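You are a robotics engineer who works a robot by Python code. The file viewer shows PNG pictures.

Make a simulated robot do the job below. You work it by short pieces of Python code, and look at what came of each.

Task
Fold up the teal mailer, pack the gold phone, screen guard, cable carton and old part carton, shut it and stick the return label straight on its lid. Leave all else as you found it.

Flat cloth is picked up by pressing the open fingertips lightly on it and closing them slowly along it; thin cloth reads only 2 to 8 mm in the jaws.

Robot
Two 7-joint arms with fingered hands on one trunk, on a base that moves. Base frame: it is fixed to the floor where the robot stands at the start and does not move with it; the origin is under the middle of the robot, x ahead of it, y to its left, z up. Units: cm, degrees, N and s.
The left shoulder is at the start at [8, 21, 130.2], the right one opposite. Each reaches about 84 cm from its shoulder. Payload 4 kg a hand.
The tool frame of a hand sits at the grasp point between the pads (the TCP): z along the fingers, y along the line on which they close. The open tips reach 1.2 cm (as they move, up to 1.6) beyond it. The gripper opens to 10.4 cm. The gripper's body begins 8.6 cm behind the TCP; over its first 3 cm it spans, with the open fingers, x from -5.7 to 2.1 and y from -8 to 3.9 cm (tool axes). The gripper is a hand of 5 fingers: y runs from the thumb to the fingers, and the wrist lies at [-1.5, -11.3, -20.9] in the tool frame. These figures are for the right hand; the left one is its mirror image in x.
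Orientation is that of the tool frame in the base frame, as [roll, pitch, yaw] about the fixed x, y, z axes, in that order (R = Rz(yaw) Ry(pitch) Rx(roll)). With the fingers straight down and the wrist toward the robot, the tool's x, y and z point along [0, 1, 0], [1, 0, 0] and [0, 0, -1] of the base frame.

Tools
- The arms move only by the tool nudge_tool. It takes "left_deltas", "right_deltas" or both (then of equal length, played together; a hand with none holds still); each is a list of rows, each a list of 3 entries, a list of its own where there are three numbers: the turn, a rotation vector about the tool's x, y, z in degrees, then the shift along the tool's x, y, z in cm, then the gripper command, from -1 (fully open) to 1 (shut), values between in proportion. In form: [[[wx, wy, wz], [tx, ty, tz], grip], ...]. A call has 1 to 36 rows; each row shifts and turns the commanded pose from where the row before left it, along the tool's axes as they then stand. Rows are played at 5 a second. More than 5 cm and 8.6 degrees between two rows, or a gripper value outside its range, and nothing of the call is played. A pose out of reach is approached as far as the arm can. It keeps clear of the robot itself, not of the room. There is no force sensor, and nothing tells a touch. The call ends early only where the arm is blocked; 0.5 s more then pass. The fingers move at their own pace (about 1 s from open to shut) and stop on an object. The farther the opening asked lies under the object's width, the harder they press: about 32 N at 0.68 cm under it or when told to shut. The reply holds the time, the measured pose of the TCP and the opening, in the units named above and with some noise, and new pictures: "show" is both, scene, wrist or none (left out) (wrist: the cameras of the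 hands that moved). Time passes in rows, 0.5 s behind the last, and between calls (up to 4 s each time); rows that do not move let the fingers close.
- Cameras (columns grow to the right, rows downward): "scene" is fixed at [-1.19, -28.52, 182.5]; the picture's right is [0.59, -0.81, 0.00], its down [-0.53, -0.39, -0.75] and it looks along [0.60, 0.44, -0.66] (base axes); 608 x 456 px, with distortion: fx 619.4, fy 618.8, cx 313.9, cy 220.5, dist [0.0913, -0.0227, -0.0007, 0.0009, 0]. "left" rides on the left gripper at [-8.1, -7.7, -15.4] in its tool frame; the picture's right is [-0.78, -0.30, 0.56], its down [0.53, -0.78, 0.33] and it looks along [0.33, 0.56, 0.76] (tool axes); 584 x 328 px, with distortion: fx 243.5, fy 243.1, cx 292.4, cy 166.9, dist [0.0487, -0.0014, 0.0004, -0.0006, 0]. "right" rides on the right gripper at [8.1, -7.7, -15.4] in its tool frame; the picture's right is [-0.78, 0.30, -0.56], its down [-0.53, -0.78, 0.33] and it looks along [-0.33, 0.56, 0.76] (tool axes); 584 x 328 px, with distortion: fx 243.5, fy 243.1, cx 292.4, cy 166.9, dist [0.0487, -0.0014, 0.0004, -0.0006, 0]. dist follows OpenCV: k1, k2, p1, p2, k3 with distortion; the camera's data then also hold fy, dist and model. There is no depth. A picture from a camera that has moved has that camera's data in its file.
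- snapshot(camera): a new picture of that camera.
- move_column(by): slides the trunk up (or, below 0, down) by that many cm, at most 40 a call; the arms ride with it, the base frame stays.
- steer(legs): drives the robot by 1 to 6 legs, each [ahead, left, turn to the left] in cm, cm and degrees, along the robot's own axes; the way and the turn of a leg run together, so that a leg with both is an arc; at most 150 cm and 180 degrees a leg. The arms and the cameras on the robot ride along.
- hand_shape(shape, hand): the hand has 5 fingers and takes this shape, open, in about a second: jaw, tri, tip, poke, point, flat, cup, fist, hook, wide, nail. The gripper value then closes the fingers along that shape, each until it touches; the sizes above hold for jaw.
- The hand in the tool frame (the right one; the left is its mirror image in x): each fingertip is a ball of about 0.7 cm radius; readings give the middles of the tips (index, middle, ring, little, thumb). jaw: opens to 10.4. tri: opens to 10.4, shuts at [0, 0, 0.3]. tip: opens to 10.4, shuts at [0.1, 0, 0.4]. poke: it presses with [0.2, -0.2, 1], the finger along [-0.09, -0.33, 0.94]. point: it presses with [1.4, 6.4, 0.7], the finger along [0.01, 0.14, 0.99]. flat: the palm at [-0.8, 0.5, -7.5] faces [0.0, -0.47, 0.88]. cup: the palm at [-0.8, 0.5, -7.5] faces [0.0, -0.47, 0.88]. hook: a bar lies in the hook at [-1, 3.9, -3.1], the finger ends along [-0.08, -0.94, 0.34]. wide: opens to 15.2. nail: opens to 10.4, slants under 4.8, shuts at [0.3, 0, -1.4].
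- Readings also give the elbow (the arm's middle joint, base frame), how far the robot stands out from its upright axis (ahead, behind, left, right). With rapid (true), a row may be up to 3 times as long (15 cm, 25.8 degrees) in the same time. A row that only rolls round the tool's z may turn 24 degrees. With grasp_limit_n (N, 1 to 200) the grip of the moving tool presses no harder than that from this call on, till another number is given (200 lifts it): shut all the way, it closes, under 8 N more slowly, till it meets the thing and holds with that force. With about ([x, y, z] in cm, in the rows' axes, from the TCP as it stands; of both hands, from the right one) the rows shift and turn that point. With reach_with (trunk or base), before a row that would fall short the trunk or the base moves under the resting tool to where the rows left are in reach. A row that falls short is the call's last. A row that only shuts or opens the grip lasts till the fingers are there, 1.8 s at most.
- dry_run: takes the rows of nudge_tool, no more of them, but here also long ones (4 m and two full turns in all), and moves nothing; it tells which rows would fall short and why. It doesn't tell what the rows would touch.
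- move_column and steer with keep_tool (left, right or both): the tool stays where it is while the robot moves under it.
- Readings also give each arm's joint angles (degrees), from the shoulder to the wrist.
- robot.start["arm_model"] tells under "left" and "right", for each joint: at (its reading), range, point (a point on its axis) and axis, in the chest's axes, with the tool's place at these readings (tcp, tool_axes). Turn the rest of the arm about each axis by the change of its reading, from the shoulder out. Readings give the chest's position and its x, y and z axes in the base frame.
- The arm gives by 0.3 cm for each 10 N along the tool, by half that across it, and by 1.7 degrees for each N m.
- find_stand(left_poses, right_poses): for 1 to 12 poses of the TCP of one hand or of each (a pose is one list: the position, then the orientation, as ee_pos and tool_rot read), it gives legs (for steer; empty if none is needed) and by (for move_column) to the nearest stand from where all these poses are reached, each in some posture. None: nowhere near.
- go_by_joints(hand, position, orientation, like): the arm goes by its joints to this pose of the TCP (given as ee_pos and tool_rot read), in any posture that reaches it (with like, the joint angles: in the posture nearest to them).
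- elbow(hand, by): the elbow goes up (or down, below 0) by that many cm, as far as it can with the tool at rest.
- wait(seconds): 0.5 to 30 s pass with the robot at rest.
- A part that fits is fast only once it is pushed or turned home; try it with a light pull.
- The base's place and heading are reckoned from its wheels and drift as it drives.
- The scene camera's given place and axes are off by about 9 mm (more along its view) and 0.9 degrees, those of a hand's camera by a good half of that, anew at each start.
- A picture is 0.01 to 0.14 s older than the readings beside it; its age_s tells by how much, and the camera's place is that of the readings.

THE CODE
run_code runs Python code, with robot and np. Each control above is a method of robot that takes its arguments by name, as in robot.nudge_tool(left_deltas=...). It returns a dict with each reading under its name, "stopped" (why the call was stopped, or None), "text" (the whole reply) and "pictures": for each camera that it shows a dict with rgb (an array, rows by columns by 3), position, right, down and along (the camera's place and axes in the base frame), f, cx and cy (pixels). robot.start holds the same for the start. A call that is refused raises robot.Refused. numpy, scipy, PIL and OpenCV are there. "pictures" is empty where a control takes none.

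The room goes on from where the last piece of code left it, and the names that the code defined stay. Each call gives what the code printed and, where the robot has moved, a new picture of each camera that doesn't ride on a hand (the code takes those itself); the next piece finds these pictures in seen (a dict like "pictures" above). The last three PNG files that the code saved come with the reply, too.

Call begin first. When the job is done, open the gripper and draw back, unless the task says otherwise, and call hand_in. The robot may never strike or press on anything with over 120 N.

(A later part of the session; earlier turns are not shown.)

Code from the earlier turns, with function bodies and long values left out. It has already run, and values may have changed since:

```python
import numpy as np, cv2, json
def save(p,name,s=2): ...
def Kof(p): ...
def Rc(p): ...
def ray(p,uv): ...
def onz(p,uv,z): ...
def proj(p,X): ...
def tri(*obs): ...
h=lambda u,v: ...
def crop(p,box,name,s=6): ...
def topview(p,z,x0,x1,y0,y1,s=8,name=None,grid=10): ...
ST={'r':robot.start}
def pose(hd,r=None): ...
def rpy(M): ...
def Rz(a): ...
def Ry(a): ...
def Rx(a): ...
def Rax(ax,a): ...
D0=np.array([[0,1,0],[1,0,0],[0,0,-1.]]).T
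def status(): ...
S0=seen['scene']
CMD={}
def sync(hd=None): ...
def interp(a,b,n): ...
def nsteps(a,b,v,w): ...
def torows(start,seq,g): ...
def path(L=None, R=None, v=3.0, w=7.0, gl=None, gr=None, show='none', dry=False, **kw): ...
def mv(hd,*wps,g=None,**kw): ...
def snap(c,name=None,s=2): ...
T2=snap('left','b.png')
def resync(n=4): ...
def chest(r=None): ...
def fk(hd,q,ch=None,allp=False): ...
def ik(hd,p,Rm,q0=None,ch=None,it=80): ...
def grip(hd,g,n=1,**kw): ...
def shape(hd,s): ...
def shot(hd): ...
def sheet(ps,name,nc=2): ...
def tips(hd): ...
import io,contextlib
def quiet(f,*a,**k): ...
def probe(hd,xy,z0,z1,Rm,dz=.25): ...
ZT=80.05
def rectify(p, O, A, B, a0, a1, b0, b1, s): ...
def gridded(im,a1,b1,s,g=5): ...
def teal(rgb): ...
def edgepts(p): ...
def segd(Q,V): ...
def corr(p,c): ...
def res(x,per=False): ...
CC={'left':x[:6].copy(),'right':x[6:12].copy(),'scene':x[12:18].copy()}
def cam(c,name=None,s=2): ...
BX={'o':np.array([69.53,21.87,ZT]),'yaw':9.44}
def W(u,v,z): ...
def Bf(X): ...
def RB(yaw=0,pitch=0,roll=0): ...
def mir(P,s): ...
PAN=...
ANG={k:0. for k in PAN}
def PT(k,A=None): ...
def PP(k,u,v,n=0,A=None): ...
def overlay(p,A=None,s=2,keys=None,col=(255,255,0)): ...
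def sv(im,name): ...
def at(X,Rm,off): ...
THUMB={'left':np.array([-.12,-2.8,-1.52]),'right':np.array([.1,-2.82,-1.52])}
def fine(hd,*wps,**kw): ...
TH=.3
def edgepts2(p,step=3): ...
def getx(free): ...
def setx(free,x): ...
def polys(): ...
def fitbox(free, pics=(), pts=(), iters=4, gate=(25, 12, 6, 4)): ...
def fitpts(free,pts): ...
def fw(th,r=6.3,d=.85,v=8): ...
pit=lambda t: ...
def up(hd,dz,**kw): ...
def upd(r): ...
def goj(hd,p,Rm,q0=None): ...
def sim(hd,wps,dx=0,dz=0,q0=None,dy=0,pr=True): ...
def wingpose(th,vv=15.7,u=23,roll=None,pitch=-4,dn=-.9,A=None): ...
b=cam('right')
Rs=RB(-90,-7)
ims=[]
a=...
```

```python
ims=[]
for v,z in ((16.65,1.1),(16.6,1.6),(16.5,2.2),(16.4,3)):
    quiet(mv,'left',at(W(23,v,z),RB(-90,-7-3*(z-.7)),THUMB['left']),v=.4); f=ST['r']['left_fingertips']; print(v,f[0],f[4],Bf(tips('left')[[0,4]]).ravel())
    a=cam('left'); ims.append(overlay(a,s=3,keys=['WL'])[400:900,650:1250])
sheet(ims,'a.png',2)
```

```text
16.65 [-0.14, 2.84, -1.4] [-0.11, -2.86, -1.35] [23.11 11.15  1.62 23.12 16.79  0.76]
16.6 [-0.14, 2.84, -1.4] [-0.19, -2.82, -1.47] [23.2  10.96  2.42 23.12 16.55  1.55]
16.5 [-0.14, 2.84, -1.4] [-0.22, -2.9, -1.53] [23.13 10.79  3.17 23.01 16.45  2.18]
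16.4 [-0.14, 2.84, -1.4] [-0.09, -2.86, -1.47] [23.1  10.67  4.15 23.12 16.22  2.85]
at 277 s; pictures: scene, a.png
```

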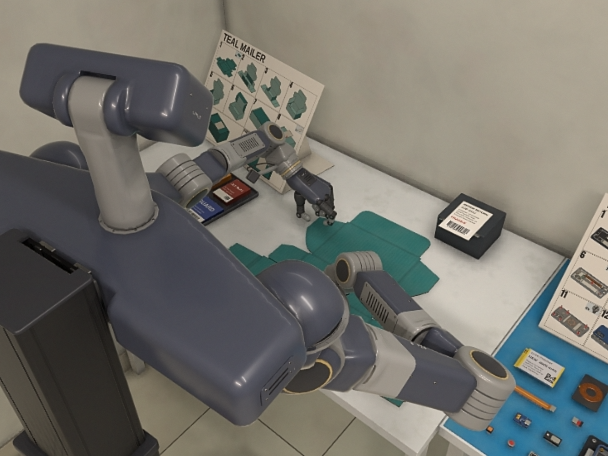

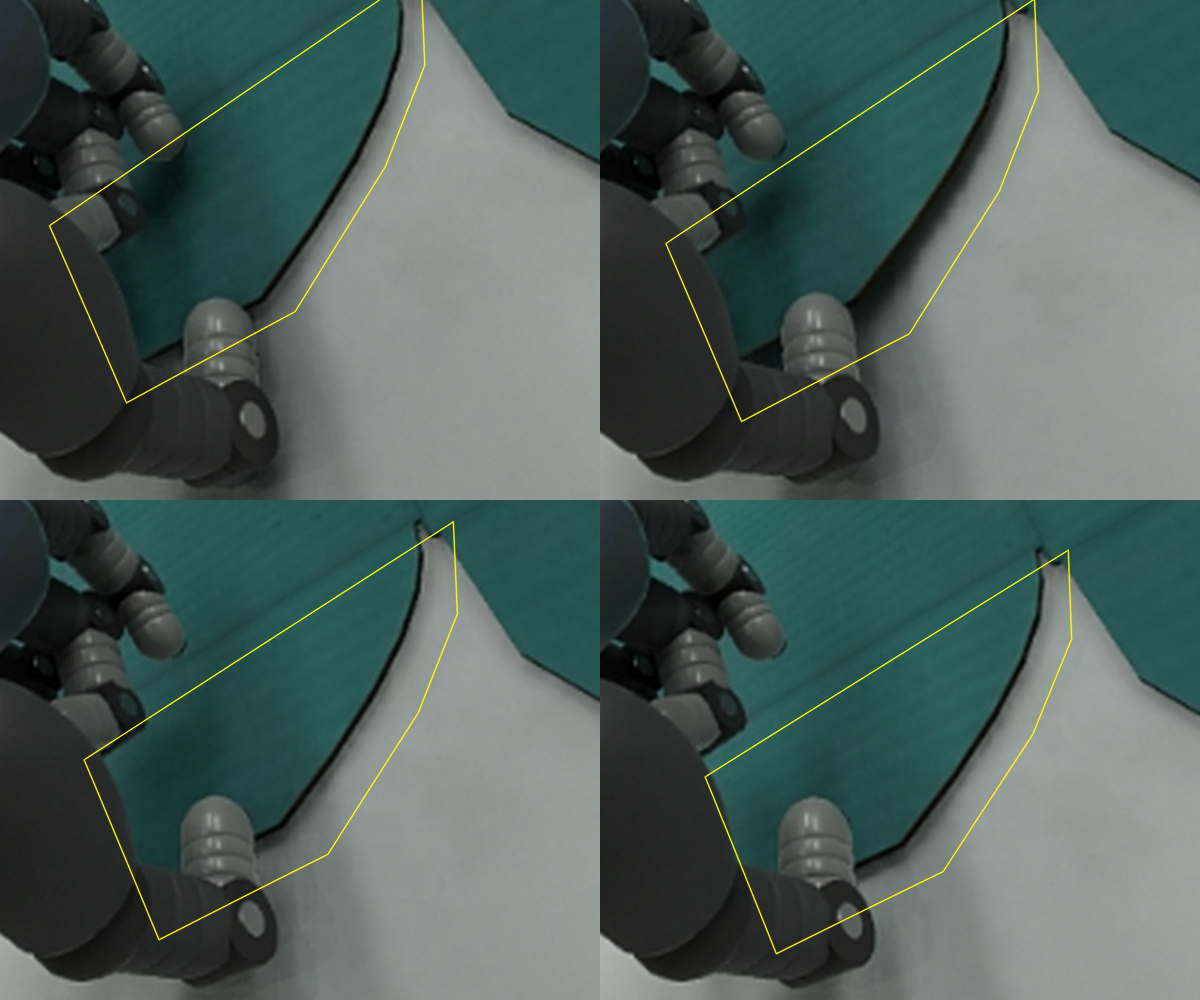

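```python
fitbox(['x','y','yaw'],[a]); print(Bf(tips('right')[[0,4]]))
el=lambda t:min(t,20+.18*t)
def wingnail(th,push,u=23.6):
    A={'B':th,'lid':.58*el(th),'WL':.66*el(th)}; ro=th+A['lid']
    Rm=Rz(BX['yaw'])@Ry(-ro)@Rz(-90)@Ry(-7)@D0
    X=PP('WL',u,16.95,0,A)+Rz(BX['yaw'])@Ry(-ro)@np.array([0,.6-push,.57])
    return at(X,Rm,THUMB['left'])
Rs=RB(-90,-7)
quiet(mv,'left',at(W(23.6,18.6,2.5),Rs,THUMB['left']),v=1); upd(robot.wait(seconds=.5)); sync('left')
quiet(mv,'left',at(W(23.6,18.4,.68),Rs,THUMB['left']),wingnail(0,.45),v=.5); print(Bf(tips('left')[4]))
ims=[]
for th,pu in ((2,.7),(5,.95),(9,1.2),(14,1.4)):
    quiet(mv,'left',wingnail(th,pu),v=.6); a=cam('left'); ims.append(overlay(a,{'B':th,'lid':.58*el(th),'WL':.66*el(th)},s=1,keys=['WL','lid','B'])); print(ST['r']['left_fingertips'][4])
sheet(ims,'a.png',2)
```

```text
{'x': 66.81, 'y': 22.05, 'yaw': -2.0} n [115] med 0.43 pts []
[[-1.67  4.91  0.69]
 [-1.59 -7.05  0.85]]
STOPPED: [('left hand out of reach, approached as far as the arm can', 'row 2 (row 2: joint 4 at its end (1 is at the shoulder); short by 0.8 cm and 2.0 degrees)')]
left at [90.09 35.87 81.87] err [-0.97 -0.97  0.49] ang 4.9 open 4.15

STOPPED: [('left hand out of reach, approached as far as the arm can', 'row 2 (row 2: joint 4 at its end (1 is at the shoulder); short by 0.6 cm and 1.0 degrees)')]
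left at [90.08 36.   81.56] err [-0.92  0.66  1.96] ang 4.3 open 4.15

[22.59 17.84  2.41]
[-0.09, -2.86, -1.47]
[-0.09, -2.86, -1.47]
[-0.09, -2.86, -1.47]
[-0.09, -2.86, -1.47]
at 288 s; pictures: scene, a.png
```

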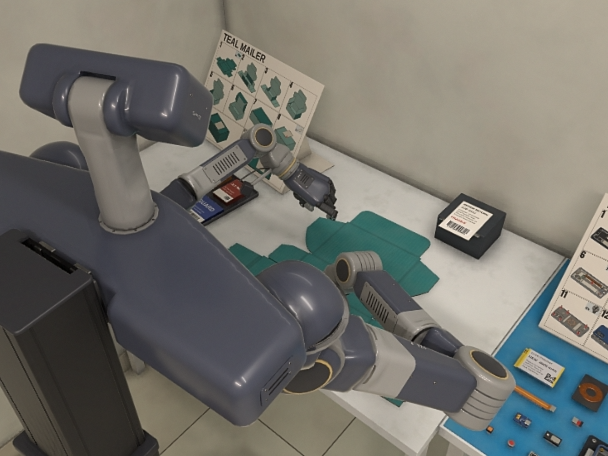

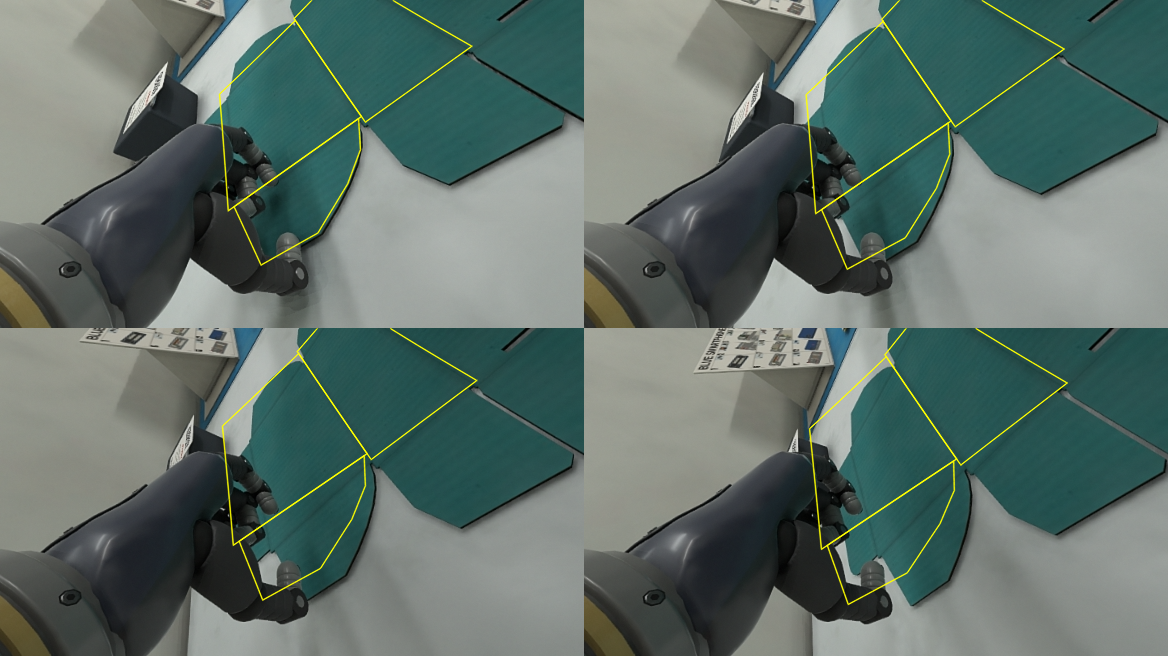

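```python
class Stop(Exception): pass
_path=path
def path(*a,soft=False,**k):
    r=_path(*a,**k)
    if isinstance(r,dict) and r.get('stopped') and not soft: raise Stop(r['stopped'])
    return r
def quiet(f,*a,**k):
    with contextlib.redirect_stdout(io.StringIO()) as b: return f(*a,**k)
upd(robot.move_column(by=-4,keep_tool='both')); upd(robot.wait(seconds=.5)); sync('left'); print(Bf(tips('right')[[0,4]]),pose('right')[0],CMD['right'][0])
U=22.6
quiet(mv,'left',at(W(U,18.6,2.5),Rs,THUMB['left']),v=1.5); upd(robot.wait(seconds=.5)); sync('left')
quiet(mv,'left',at(W(U,18.4,.68),Rs,THUMB['left']),wingnail(0,.45,U),v=.5); print(Bf(tips('left')[4]))
ims=[]
for th,pu in ((2,.7),(5,.95),(9,1.2),(14,1.4)):
    quiet(mv,'left',wingnail(th,pu,U),v=.6); a=cam('left'); ims.append(overlay(a,{'B':th,'lid':.58*el(th),'WL':.66*el(th)},s=1,keys=['WL','lid','B'])); print(ST['r']['left_fingertips'][4])
sheet(ims,'a.png',2)
```

```text
[[-1.67  4.92  0.71]
 [-1.56 -7.04  0.86]] [65.14 21.02 80.96] [65.08 21.04 80.55]
[22.67 17.49  0.69]
[-0.09, -2.86, -1.47]
[-0.09, -2.86, -1.47]
[-0.09, -2.86, -1.47]
[-0.09, -2.86, -1.47]
at 301 s; pictures: scene, a.png
```

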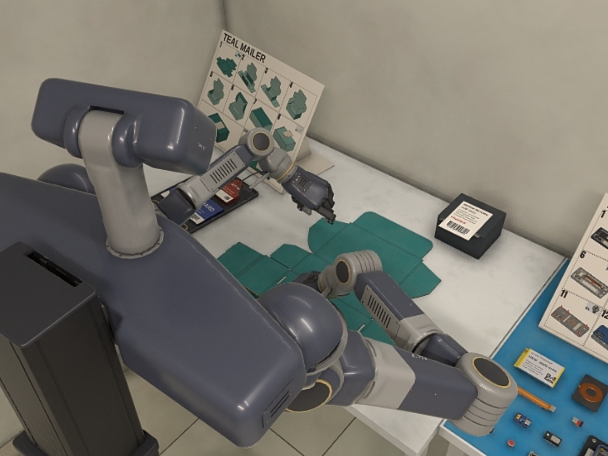

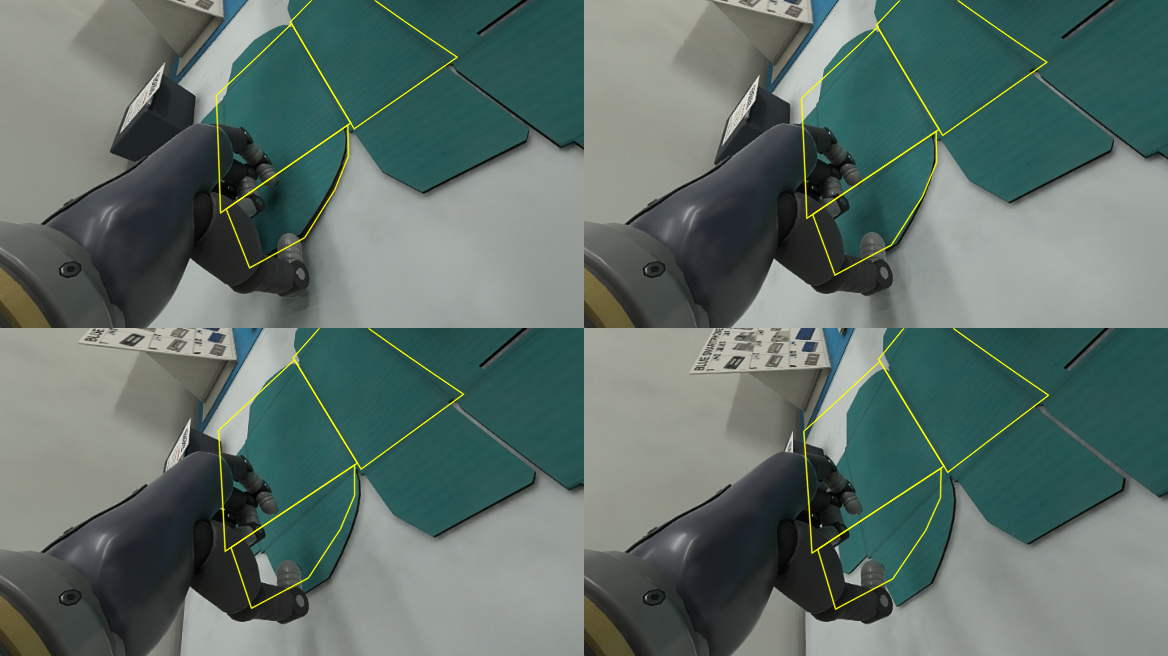

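```python
fitbox(['x','y','yaw'],[a])
for ro in (0,20,35,50):
    print('roll',ro)
    wps=[(W(-7.35+dx,.5,4.8+dz),Rz(BX['yaw'])@Ry(pt)@Rx(ro)@D0) for dx,dz,pt in ((0,0,0),(1.2,5,6),(2.4,10,13))]
    sim('right',wps,q0=[20,40,-60,120,40,-80,0])
status()
```

```text
{'x': 66.94, 'y': 22.13, 'yaw': -3.28} n [125] med 0.49 pts []
roll 0
[   0.   18.  -68.  119.  -19. -112.   63.] 0.0 [44. -1. 88.]
[ -75.   23.   26.  119.  -37. -114.   30.] 0.0 [38. 11. 88.]
[ -85.   48.   48.  114.  -56. -114.    6.] 0.0 [36. 22. 95.]
roll 20
[ 29. -23. -67. 128. -25. -76.  35.] 0.0 [24.  5. 89.]
[  74.  -23. -108.  129.  -24.  -98.   28.] 0.0 [31. 11. 88.]
[  95.  -43. -122.  126.  -35. -112.   13.] 0.0 [36. 20. 93.]
roll 35
[ 34. -39. -49. 130.  -1. -60.  13.] 0.0 [19. 10. 93.]
[ 55. -25. -76. 134.  -5. -85.  26.] 0.0 [27. 10. 89.]
[  95.  -34. -113.  132.  -12. -109.   24.] 0.0 [35. 17. 91.]
roll 50
[ 41. -44. -36. 127.  30. -60.  -7.] 0.0 [18. 14. 95.]
[ 51. -36. -53. 133.  17. -77.  12.] 0.0 [23. 14. 92.]
[ 81. -20. -91. 135.  14. -97.  36.] 0.0 [32. 10. 88.]
left [89.05, 34.12, 85.29] [173.3, -21.8, -2.0] nail open 4.25 q [26.7, 51.1, -40.8, 61.2, 73.1, -78.4, -91.4] elb [55.28, 53.81, 96.19]
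right [65.12, 21.04, 80.96] [-179.7, 0.0, 177.8] tip open 9.51 q [40.2, 61.8, -98.9, 102.3, 76.9, -54.7, -28.4] elb [54.67, -18.12, 102.16]
base [27.54, 21.05, 0.3] chest [27.84, 21.31, 116.04] t 300.9
at 301 s; pictures: none, as the robot has not moved
```

```python
up('left',6)
up('right',1.8,v=1)
upd(robot.steer(legs=[[-8,0,0]],keep_tool='both')); resync(2)
Rr=Rz(BX['yaw'])@Ry(12)@Rz(90)@D0
mv('right',(W(-4,0,2.2),Rr),(W(-6.5-8.8,0,2.2),Rr),(W(-12,0,2.6),Rr),v=1.5)
BX['o'][:2]=W(-8.8,0,0)[:2]
mv('left',(W(8,24,18),RB(-60,-5)))
a=cam('left'); fitbox(['x','y','yaw'],[a]); sv(overlay(a),'a.png'); status()
```

```text
left at [89.19 34.42 91.22] err [ 0.2   0.04 -0.19] ang 0.3 open 4.25
right at [65.03 21.07 82.35] err [-0.05  0.03  0.  ] ang 0.2 open 9.7
right at [55.12 22.82 82.34] err [ 0.16  0.   -0.31] ang 0.2 open 9.62
left at [67.41 46.18 98.04] err [-0.1   0.04 -0.01] ang 0.4 open 4.25
{'x': 58.34, 'y': 22.32, 'yaw': -3.51} n [240] med 0.19 pts []
left [67.41, 46.18, 98.04] [174.8, -0.3, 26.8] nail open 4.25 q [51.6, 53.4, -38.0, 93.2, 77.7, -103.5, -41.9] elb [40.73, 61.29, 97.08]
right [55.12, 22.81, 82.34] [-180.0, -11.9, 176.9] tip open 9.62 q [35.1, 61.7, -94.5, 98.1, 87.1, -60.3, -25.7] elb [48.04, -16.41, 102.06]
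base [19.21, 21.04, -0.1] chest [20.02, 21.23, 115.98] t 315.2
at 315 s; pictures: scene, a.png
```

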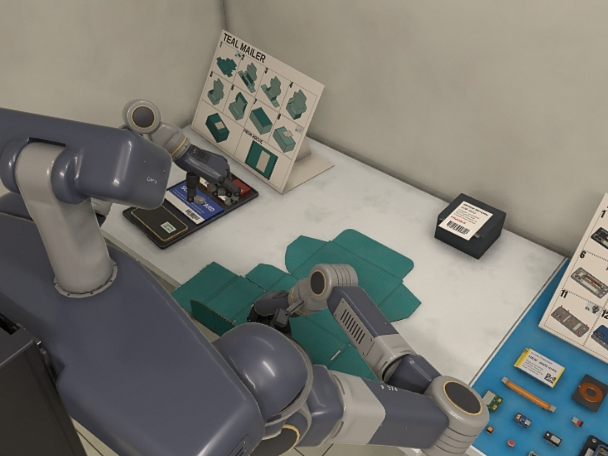

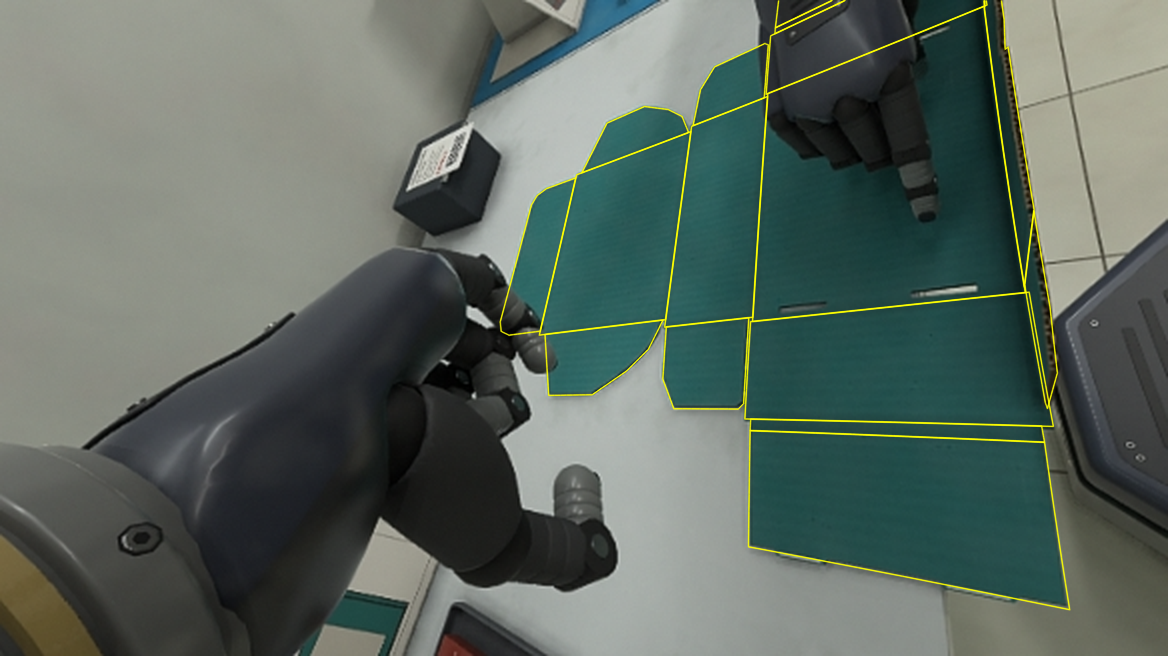

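```python
print(Bf(onz(a,h(948,620),ZT)))
Rr=Rz(BX['yaw'])@Ry(12)@Rz(90)@D0
Rs=RB(-90,-25)
mv('left',at(W(22.8,24,8),Rs,THUMB['left']))
fine('right',(W(-5.6,0,1.8),Rr),v=1)
ims=[]
for z in (1.0,.7):
    quiet(mv,'right',(W(-5.6,0,z),Rr),v=.3); a=cam('left'); ims.append(overlay(a,keys=['WL','lid','B','base'])); print(Bf(tips('right')[[0,4]]))
sheet(ims,'a.png',1)
```

```text
[-2.67 28.48  0.  ]
STOPPED: [('left hand out of reach, approached as far as the arm can', 'row 7 (row 7: joint 4 at its end (1 is at the shoulder); short by 1.5 cm and 3.0 degrees)')]
left at [81.54 41.97 88.41] err [-0.95  0.27  0.55] ang 2.6 open 4.25
Traceback (most recent call last):
  File "code40", line 5, in <module>
    mv('left',at(W(22.8,24,8),Rs,THUMB['left']))
    ~~^^^^^^^^^^^^^^^^^^^^^^^^^^^^^^^^^^^^^^^^^^
  File "code5", line 40, in mv
    return path(L=list(wps),gl=g,**kw) if hd=='left' else path(R=list(wps),gr=g,**kw)
           ~~~~^^^^^^^^^^^^^^^^^^^^^^^
  File "code37", line 6, in path
    if isinstance(r,dict) and r.get('stopped') and not soft: raise Stop(r['stopped'])
                                                             ^^^^^^^^^^^^^^^^^^^^^^^^
Stop: [('left hand out of reach, approached as far as the arm can', 'row 7 (row 7: joint 4 at its end (1 is at the shoulder); short by 1.5 cm and 3.0 degrees)')]
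at 320 s; pictures: scene
```

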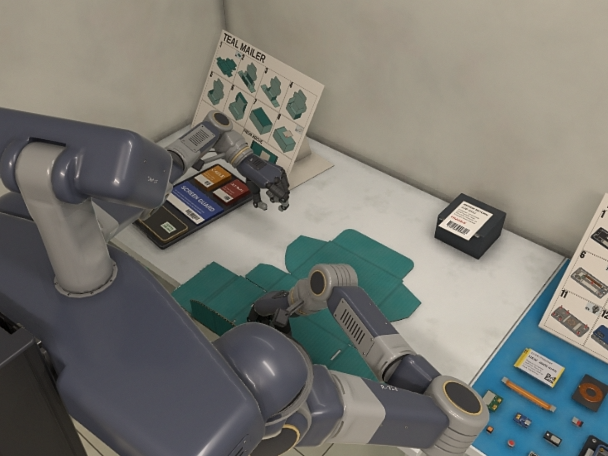

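```python
def RW(ro,pitch=-22,yaw=-85): return Rz(BX['yaw'])@Ry(-ro)@Rz(yaw)@Ry(pitch)@D0
mv('left',at(W(22.6,22,7),RW(16),THUMB['left']))
fine('left',at(W(22.6,22,6),RW(16),THUMB['left']))
fine('right',(W(-5.6,0,1.8),Rr),v=1)
ims=[]
for z in (1.0,.7):
    quiet(mv,'right',(W(-5.6,0,z),Rr),v=.3); a=cam('left'); ims.append(overlay(a,keys=['WL','lid','B','base'])); print(Bf(tips('right')[[0,4]]))
sheet(ims,'a.png',1)
```

```text
left at [82.22 39.8  86.86] err [-0.31  0.07  0.05] ang 0.3 open 4.25
left at [82.62 39.84 85.97] err [0.09 0.11 0.16] ang 0.1 open 4.25
right at [52.77 22.6  81.81] err [ 0.02 -0.07 -0.04] ang 0.6 open 9.62
[[-5.81  5.72  0.74]
 [-5.58 -6.02  0.94]]
[[-5.84  5.77  0.52]
 [-5.78 -6.16  0.71]]
at 329 s; pictures: scene, a.png
```

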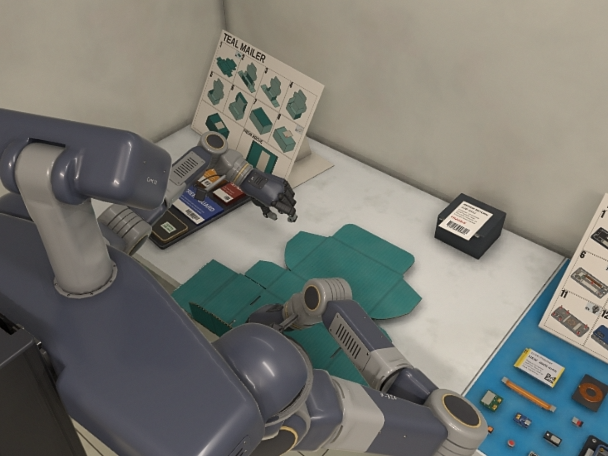

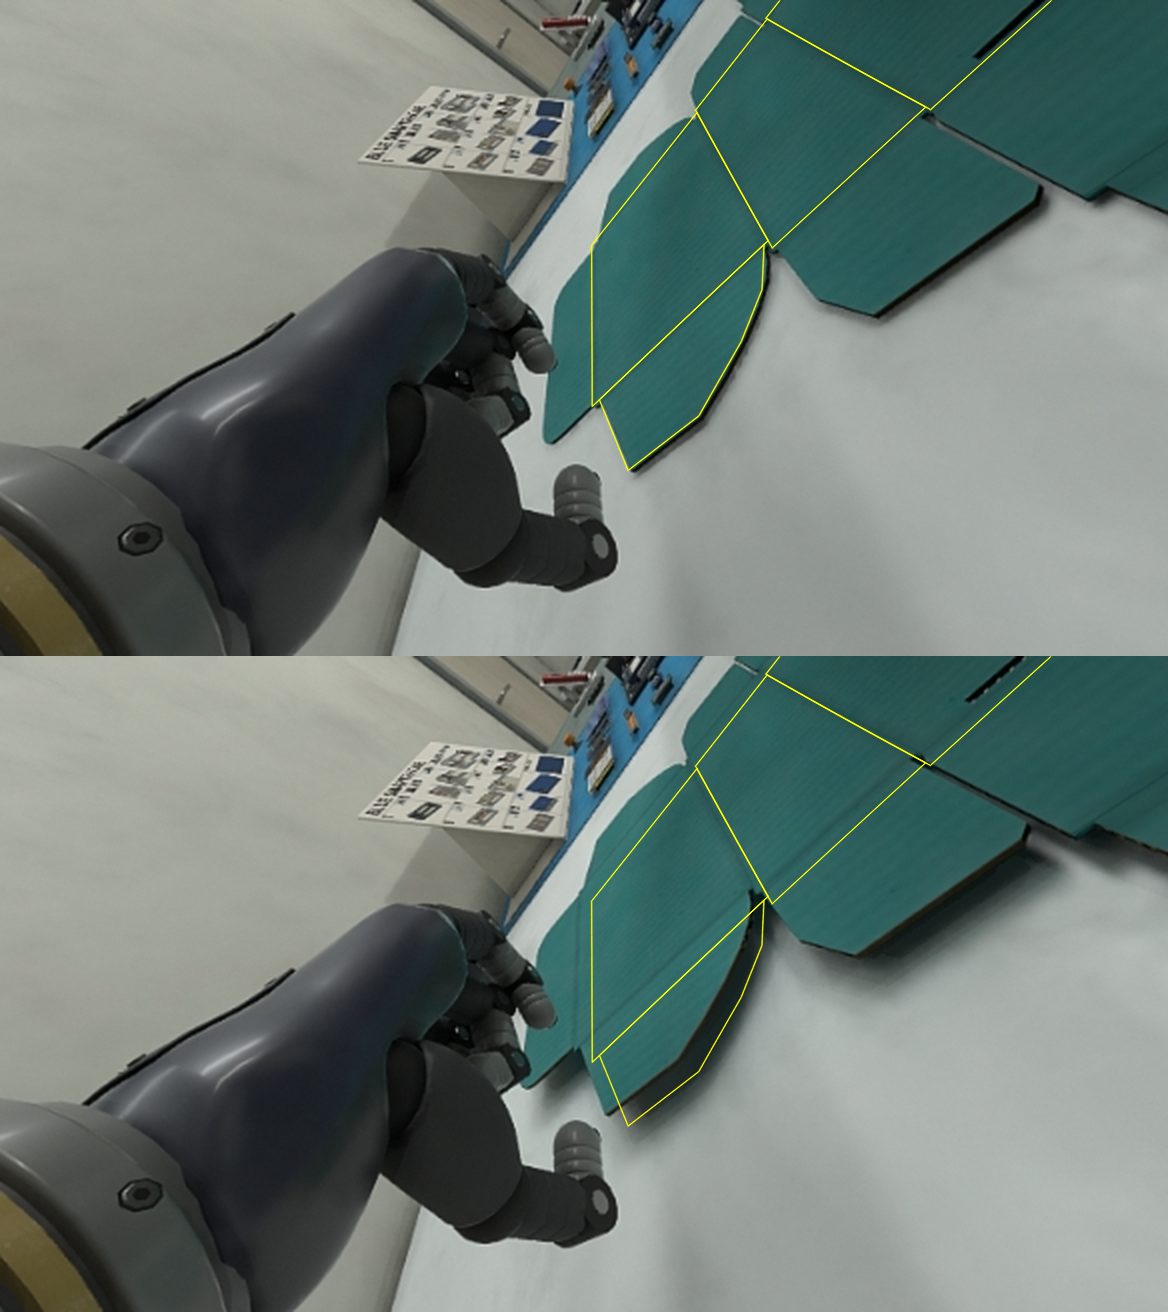

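```python
quiet(mv,'right',(W(-5.6,0,.3),Rr),v=.3); a=cam('left'); print(Bf(tips('right')[[0,4]]))
def onB(p,px,axis,val,s=2):
    o,d=ray(p,((px[0]+.5)/s-.5,(px[1]+.5)/s-.5)); o=Bf(o); d=d@Rz(BX['yaw']); return o+d*(val-o[axis])/d[axis]
Rb=Rz(BX['yaw']); im=gridded(rectify(a,W(0,16.96,0),[0,0,1],Rb[:,0],-3,9,5,35,35),9,35,35,1)
sv(im,'b.png'); sv(overlay(a,keys=['WL','lid','B','base']),'a.png')
```

```text
[[-5.87  4.97 -0.01]
 [-5.66 -5.6   0.31]]
at 332 s; pictures: scene, b.png, a.png
```

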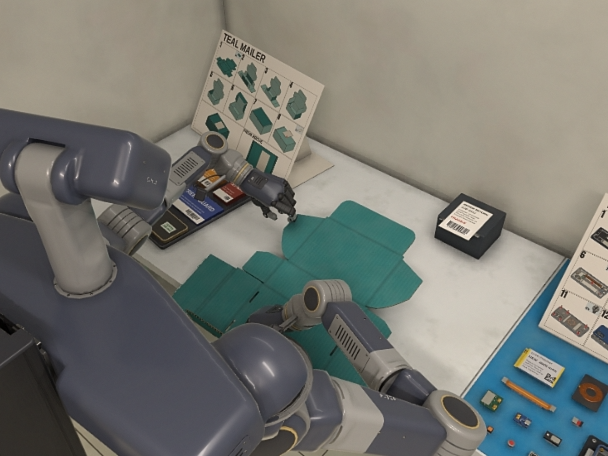

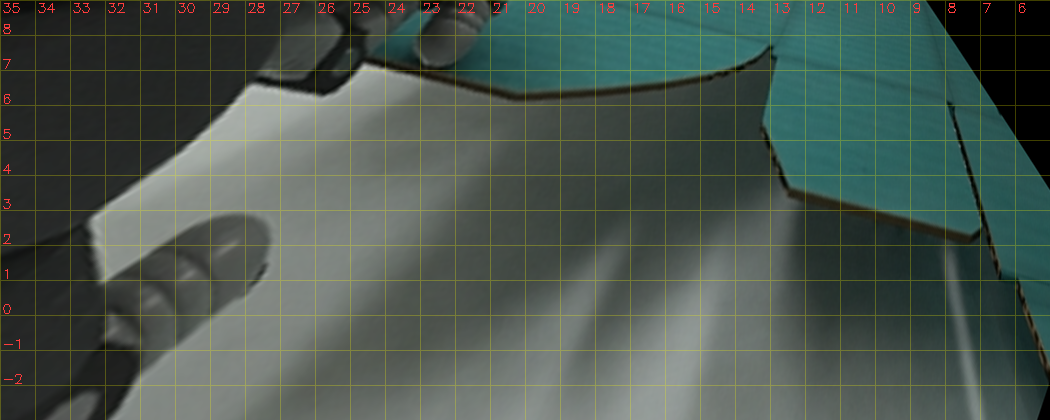

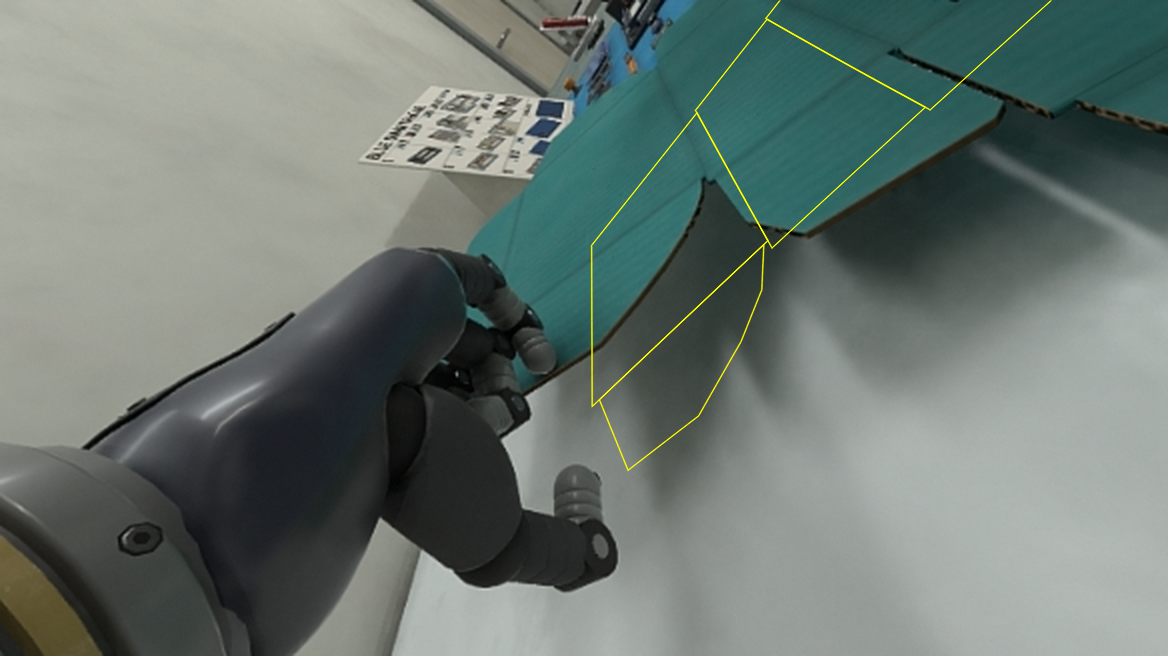

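```python
mv('left',at(W(22.6,19,5.3),RW(16,-32),THUMB['left']),at(W(22.6,15.5,5.3),RW(16,-32),THUMB['left']),v=1)
a=cam('left')
mv('right',(W(-5.2,0,1.5),Rr),(W(-4,0,3.5),Rr),(W(1.2,-1,3.6),RB(90)),v=1)
b=cam('left')
mv('right',(W(1.2,-1,1.6),RB(90)),v=.5); upd(robot.wait(seconds=.5))
mv('right',(W(1.2,-1,.4),RB(90)),v=.5); print(Bf(tips('right')[[0,4]]))
c=cam('left')
A={'B':13,'lid':7,'WL':8}
sheet([a,b,overlay(c,A,s=1,keys=['WL','lid','B','base'])],'a.png',2)
```

```text
left at [82.05 33.42 85.54] err [ 0.07  0.18 -0.11] ang 0.3 open 4.29
right at [59.6  21.32 83.5 ] err [ 0.12  0.07 -0.15] ang 0.5 open 9.26
right at [59.4  21.12 81.75] err [-0.08 -0.13  0.1 ] ang 0.5 open 9.26
right at [59.57 21.45 81.06] err [0.09 0.2  0.61] ang 0.9 open 9.22
[[ 1.25  4.68  0.76]
 [ 1.32 -6.84  0.78]]
at 343 s; pictures: scene, a.png
```

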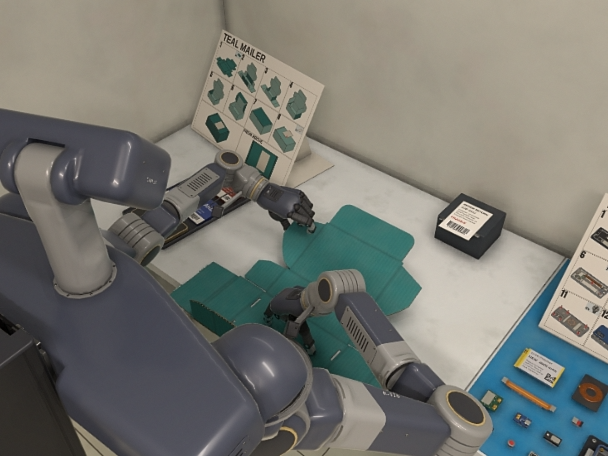

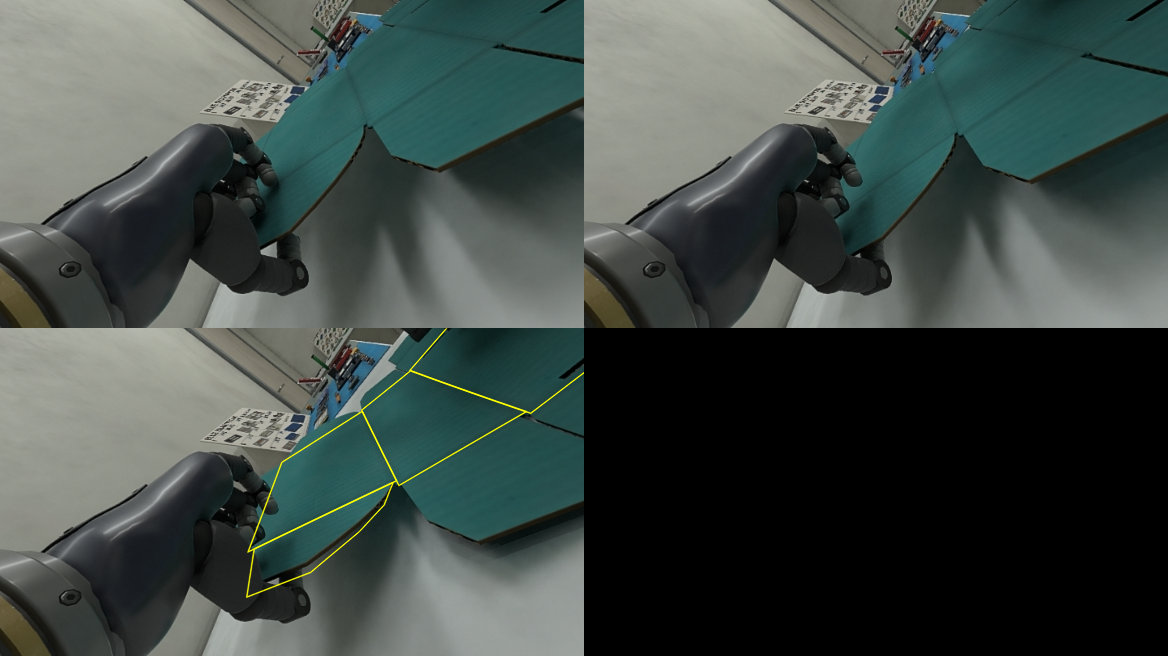

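```python
def wingpose(th,vv=15.5,u=22.8):
    A={'B':th,'lid':.55*el(th),'WL':.8*el(th)}
    return at(PP('WL',u,vv,-.9,A),RW((th+A['lid'])*.85,-30),THUMB['left']),A
print(mv('left',*[wingpose(t)[0] for t in (20,30,40,50,60,70)],dry=True))
ims=[]
for ths in ((15,20),(26,32),(38,44)):
    quiet(mv,'left',*[wingpose(t)[0] for t in ths],v=1.2); a=cam('left'); ims.append(overlay(a,wingpose(ths[-1])[1],s=1,keys=['WL','lid','B','base'])); print(ST['r']['left_fingertips'][4],Bf(tips('right')[[0,4]]).ravel(),ST['r']['left_elbow'])
sheet(ims,'a.png',2)
```

```text
every row is in reach
left fingertips at the last pose, as now bent (base frame): [[65.2, 32.5, 96.5], [64.5, 37.0, 97.4], [64.4, 37.8, 99.0], [64.1, 38.3, 100.2], [68.0, 37.2, 95.0]]
[-0.39, -2.94, -1.49] [ 1.25  4.65  0.77  1.33 -6.81  0.88] [45.92, 52.91, 94.74]
[-0.28, -2.91, -1.57] [ 1.24  4.64  0.77  1.35 -6.78  0.79] [41.89, 53.11, 91.61]
[-0.43, -2.96, -1.5] [ 1.24  4.64  0.77  1.35 -6.78  0.79] [38.4, 51.97, 89.81]
at 349 s; pictures: scene, a.png
```

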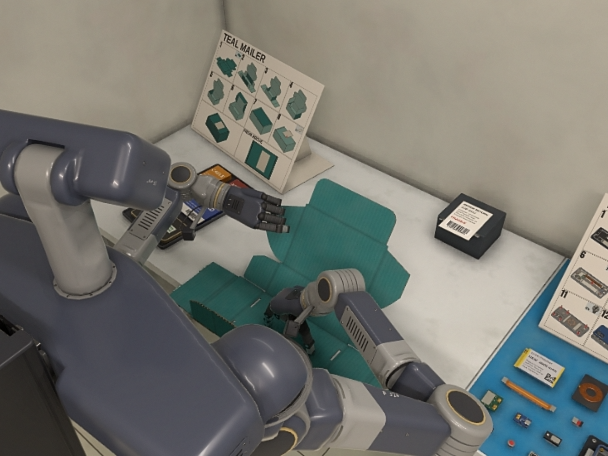

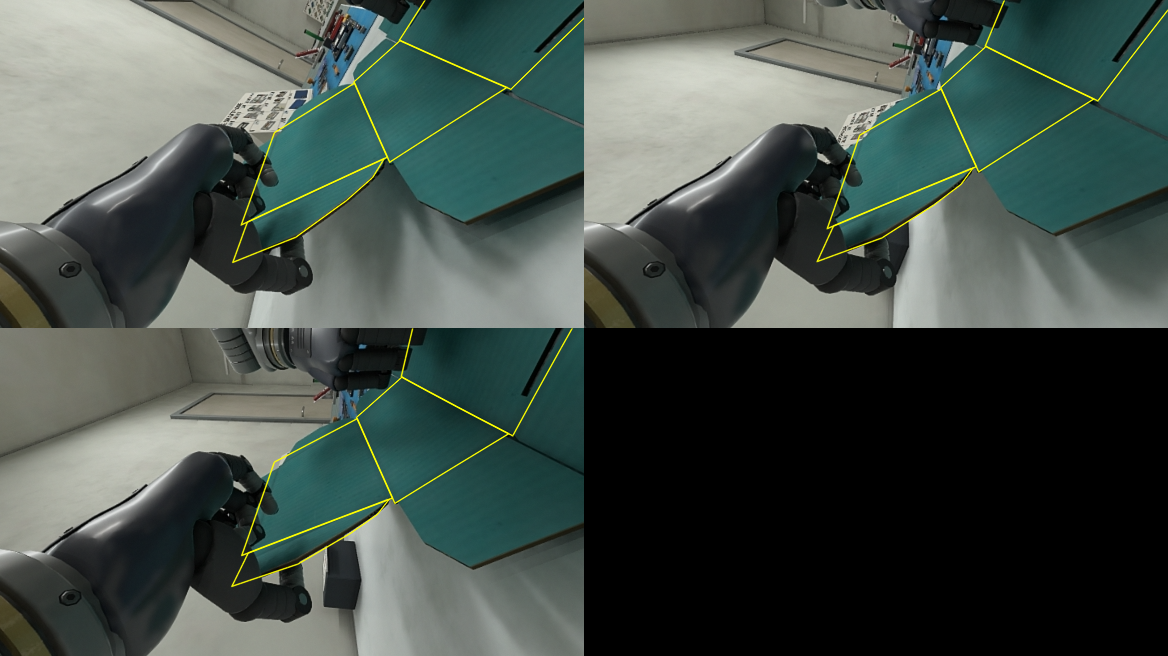

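```python
ims=[]
for ths in ((50,56,62),(68,75)):
    quiet(mv,'left',*[wingpose(t)[0] for t in ths],v=1.2); a=cam('left'); ims.append(overlay(a,wingpose(ths[-1])[1],s=1,keys=['WL','lid','B','base'])); print(ST['r']['left_fingertips'][4],Bf(tips('right')[[0,4]]).ravel(),ST['r']['left_elbow'])
def wingrel(A,vv=15.5,u=22.8,dn=-.9): return at(PP('WL',u,vv,dn,A),RW((A['B']+A['lid'])*.85,-30),THUMB['left'])
quiet(mv,'left',*[wingrel({'B':75-35*k,'lid':18*(1-k),'WL':27*(1-k)+6*k}) for k in (.25,.5,.75,1)],v=1.5)
A={'B':40,'lid':0,'WL':6}
quiet(mv,'left',wingrel(A,20,dn=-1.2),wingrel(A,27,dn=1),v=1.5)
a=cam('left'); ims.append(overlay(a,A,s=1))
sheet(ims,'a.png',2)
```

```text
[-0.43, -2.96, -1.5] [ 1.24  4.63  0.76  1.35 -6.79  0.8 ] [32.98, 48.75, 87.17]
[-0.43, -2.96, -1.5] [ 1.24  4.64  0.78  1.24 -6.76  0.89] [29.42, 45.55, 86.15]
at 360 s; pictures: scene, a.png
```

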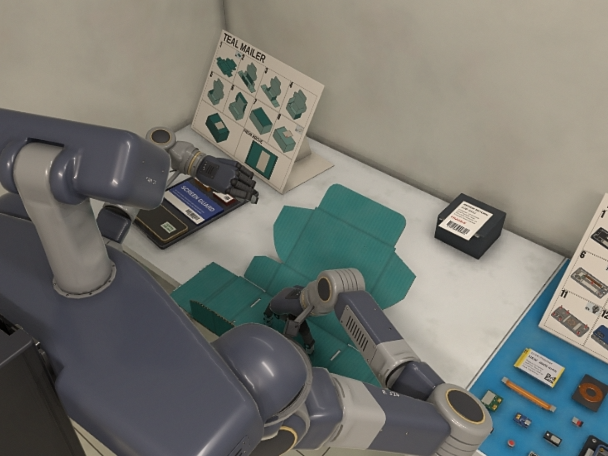

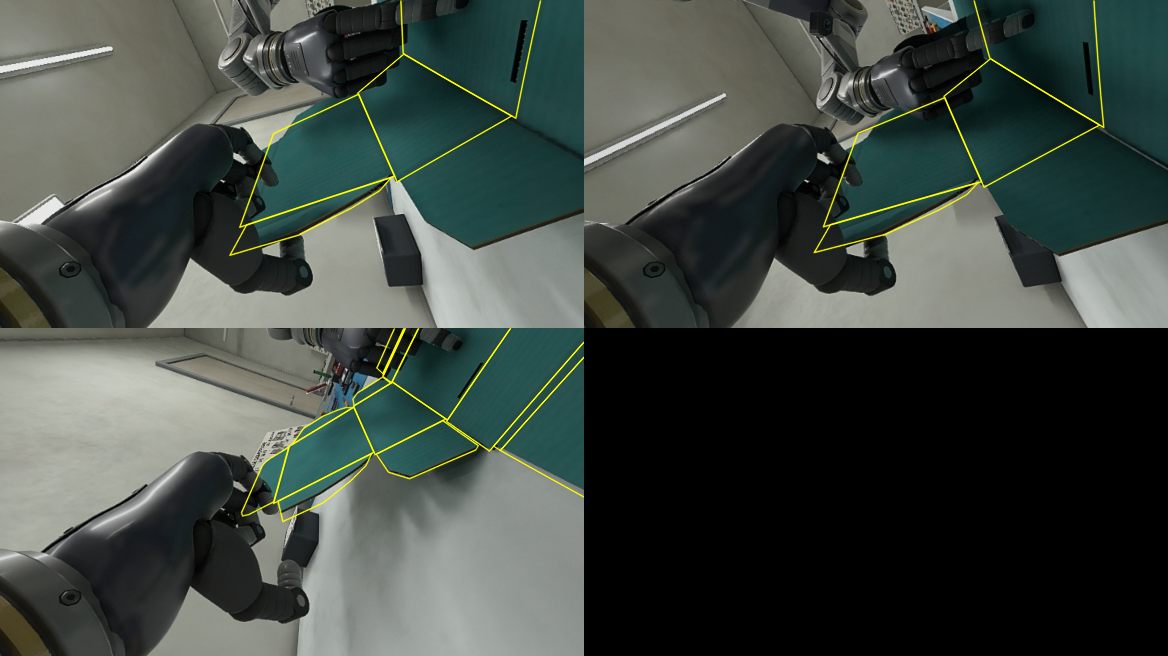

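```python
def chain(*P):
    out=[]
    for a,b in zip(P[:-1],P[1:]):
        a=np.array(a,float);b=np.array(b,float); n=max(1,int(np.linalg.norm((b-a)[:3])/.9))
        out+=[a+(b-a)*k/n for k in range(n+1)]
    return out
MCP=[(1,3.3,-7.8,1.1),(-.9,3.6,-7.8,1.1),(-2.7,3.1,-8.1,1.05),(-4.5,2,-8.6,1)]
BODY=[np.array((x,y,z,1.8)) for x in (.5,-1.6,-3.8) for y,z in((1,-9.2),(-1.5,-10.8),(-4,-12.5))]+[np.array(s) for s in [(-1.5,-6.5,-14.8,3.9),(-1.5,-8.9,-17.8,4.1),(-1.5,-11.3,-20.9,5.5),(8.1,-7.7,-15.4,2.3),(4.5,-8,-16,1.2)]]
CURL=chain(MCP[1],(-.9,3.3,-3.1,.8),(-.9,.4,-3.1,.7),(-.9,-.4,-4.7,.7))+chain(MCP[2],(-2.6,2.9,-3.7,.8),(-2.5,.2,-3.9,.7),(-2.5,-.7,-5.5,.7))+chain(MCP[3],(-4.2,2,-5,.75),(-3.8,0,-4.8,.7),(-3.6,-.85,-6.2,.7))
def finger(i,t):
    m=np.array(MCP[i][:3]); t=np.array(t,float); L=[8.9,9.2,8.7,7.5][i]; d=np.linalg.norm(t-m); e=(t-m)/d; n=np.array([0,e[2],-e[1]]); hh=np.sqrt(max(L*L-d*d,0))/2*.85
    return chain(MCP[i],(*(m+e*d*.5+n*hh),.85),(*(m+e*d*.8+n*hh*.65),.72),(*t,.68))
def thumb(t):
    m=np.array((.2,-2.3,-9.3)); t=np.array(t,float); d=np.linalg.norm(t-m); e=(t-m)/d; n=np.array([0,-e[2],e[1]]); hh=np.sqrt(max(10.6**2-d*d,0))/2*.8
    return chain((*m,1.7),(*(m+e*d*.25+n*hh*.55),1.7),(*(m+e*d*.47+n*hh),1.15),(*(m+e*d*.8+n*hh*.8),.85),(*t,.75))
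def hmodel(sh,o=10.4):
    y=o/2+.7
    if sh=='point': S=CURL+chain(MCP[0],(1.2,4.8,-3.5,.85),(1.3,5.6,-.9,.72),(1.3,6.1,.2,.68))+chain((.2,-2.3,-9.3,1.7),(.8,-1.2,-5.2,1.3),(1.5,1.2,-2.6,.85),(1.85,3.16,-2.8,.75))
    if sh=='poke': S=CURL+chain(MCP[0],(.5,1.8,-3.4,.85),(.3,.9,-1,.72),(.2,.05,.33,.68))+chain((.2,-2.3,-9.3,1.7),(.3,-4.3,-5.4,1.2),(.5,-2,-2.6,.85),(.6,-.3,-4.1,.75))
    if sh=='nail': S=CURL+chain(MCP[0],(.4,5.8,-4.1,.85),(.2,4.6,-1.85,.72),(.1,2.8,-1.4,.68))+chain((.2,-2.3,-9.3,1.7),(.1,-3.3,-7.2,1.7),(.1,-4.5,-5,1.15),(.1,-4.95,-2,.8),(.1,-2.82,-1.5,.75))
    if sh=='tip': S=CURL+finger(0,(.1,y,.3))+thumb((0,-y,.25))
    if sh=='jaw': S=finger(0,(.6,y,.4))+finger(1,(-1.1,y,.4))+finger(2,(-2.75,y+.05,0))+finger(3,(-4.25,y,-1.2-.07*o))+thumb((0,-y,.25))
    if sh=='wide': S=finger(0,(.6,8.2,-1.5))+finger(1,(-1.1,8.3,-1.3))+finger(2,(-2.7,8.3,-1.7))+finger(3,(-4.6,7.8,-3.7))+thumb((0,-8.4,-1.5))
    return np.array(S+BODY,float)
def hs(hd,M,ps):
    S=M.copy()
    if hd=='left': S[:,0]*=-1
    return np.c_[S[:,:3]@ps[1].T+ps[0],S[:,3]],S
def dpoly(X,V):
    n=np.cross(V[1]-V[0],V[-1]-V[0]); 
    if np.linalg.norm(n)<1e-6: n=np.cross(V[2]-V[0],V[-2]-V[0])
    n/=np.linalg.norm(n); e1=(V[1]-V[0])/np.linalg.norm(V[1]-V[0]); E=np.stack([e1,np.cross(n,e1)],1); Q=(X-V[0])@E; V2=(V-V[0])@E; dn=(X-V[0])@n
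    ins=np.zeros(len(X),bool); de=np.full(len(X),1e9)
    for a,b in zip(V2,np.roll(V2,-1,0)):
        ins^=((a[1]>Q[:,1])!=(b[1]>Q[:,1]))&(Q[:,0]<(b[0]-a[0])*(Q[:,1]-a[1])/(b[1]-a[1]+1e-12)+a[0])
        t=np.clip((Q-a)@(b-a)/((b-a)@(b-a)),0,1); de=np.minimum(de,np.linalg.norm(Q-a-t[:,None]*(b-a),axis=1))
    return np.hypot(dn,np.where(ins,0,de))
Sc0=corr(S0,CC['scene'])
b0,b1=onz(Sc0,h(564,386),ZT),onz(Sc0,h(381,252),ZT)
t1=tri((Sc0,h(447,60)),(corr(T2,CC['left']),h(142,157)))[0]; t0=b0+t1-b1; print(b0,b1,t1,t0)
OBS={'board':np.array([b0,b1,t1,t0]),'tray':np.array([(58,60,82.6),(93,56,82.6),(96,76,82.6),(60,82,82.6)]),'blueboard':np.array([(92,-16,80),(90,-60,80),(102,-60,107),(104,-16,107)]),'disp':np.array([(102,0,88),(115,0,88),(115,14,88),(102,14,88)])}
def clear(hd,M,ps,A=None,other=None,lim=1.5,skip=()):
    X,S=hs(hd,M,ps); out={}
    def put(k,d):
        i=d.argmin()
        if d[i]<lim and k not in skip: out[k]=(round(float(d[i]),1),tuple(np.round(S[i,:3]).astype(int).tolist()))
    for k in PAN: put(k,dpoly(X[:,:3],np.array([PP(k,u,v,0,{**ANG,**(A or {})}) for u,v in PAN[k][3]]))-X[:,3]-TH/2)
    for k in OBS: put(k,dpoly(X[:,:3],OBS[k])-X[:,3])
    put('table',np.where(X[:,0]>52,X[:,2]-X[:,3]-ZT,99))
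    if other is not None:
        Y,_=hs('left' if hd=='right' else 'right',*other); put('hand',(np.linalg.norm(X[:,None,:3]-Y[None,:,:3],axis=2)-X[:,None,3]-Y[None,:,3]).min(1))
    return out
ANG.update(B=40,WL=12)
mv('left',(W(10,28,22),RW(30,-15,-70)))
up('right',1.6,v=1)
# push the blank forward by the foot of the back wall, with light fingertips
Rr=Rz(BX['yaw'])@Ry(-15)@Rz(90)@D0
print(clear('right',hmodel('tip'),(W(7.2,0,1.5),Rr)))
```

```text
[95.93 51.28 80.05] [105.01  92.86  80.05] [119.72  89.8  105.68] [110.65  48.23 105.68]
left at [ 69.83  49.64 102.32] err [-0.21 -0.02  0.27] ang 0.3 open 4.19
right at [59.33 21.28 81.9 ] err [-0.15  0.03 -0.15] ang 0.6 open 9.23
Traceback (most recent call last):
  File "code46", line 59, in <module>
    print(clear('right',hmodel('tip'),(W(7.2,0,1.5),Rr)))
          ~~~~~^^^^^^^^^^^^^^^^^^^^^^^^^^^^^^^^^^^^^^^^^
  File "code46", line 49, in clear
    for k in OBS: put(k,dpoly(X[:,:3],OBS[k])-X[:,3])
                        ~~~~~^^^^^^^^^^^^^^^^
  File "code46", line 33, in dpoly
    n/=np.linalg.norm(n); e1=(V[1]-V[0])/np.linalg.norm(V[1]-V[0]); E=np.stack([e1,np.cross(n,e1)],1); Q=(X-V[0])@E; V2=(V-V[0])@E; dn=(X-V[0])@n
    ^^^^^^^^^^^^^^^^^^^^
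numpy._core._exceptions._UFuncOutputCastingError: Cannot cast ufunc 'divide' output from dtype('float64') to dtype('int64') with casting rule 'same_kind'
at 365 s; pictures: scene
```

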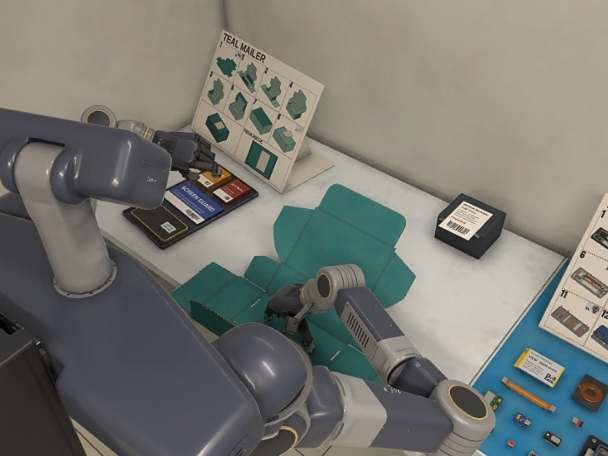

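```python
OBS={k:np.array(v,float) for k,v in OBS.items()}
print(clear('right',hmodel('tip'),(W(7.2,0,1.7),Rr)))
mv('right',(W(4,0,1.8),Rr),(W(7.6+6,0,1.8),Rr),(W(8,0,2.5),Rr),v=1.2)
BX['o'][:2]=W(6,0,0)[:2]
a=cam('left'); sc=cam('scene'); fitbox(['x','y','yaw','B','lid','WL'],[a]); sv(overlay(a),'a.png'); sv(overlay(sc),'b.png')
```

```text
{'base': (0.4, (0, 6, 0)), 'B': (0.2, (0, -6, 0)), 'table': (0.7, (0, 6, 0))}
right at [66.25 21.93 82.49] err [-0.08  0.09 -0.06] ang 0.7 open 9.72
{'x': 60.59, 'y': 22.01, 'yaw': -3.38, 'B': -5.9, 'lid': 67.65, 'WL': -5.76} n [64] med 0.54 pts []
at 369 s; pictures: scene, a.png, b.png
```

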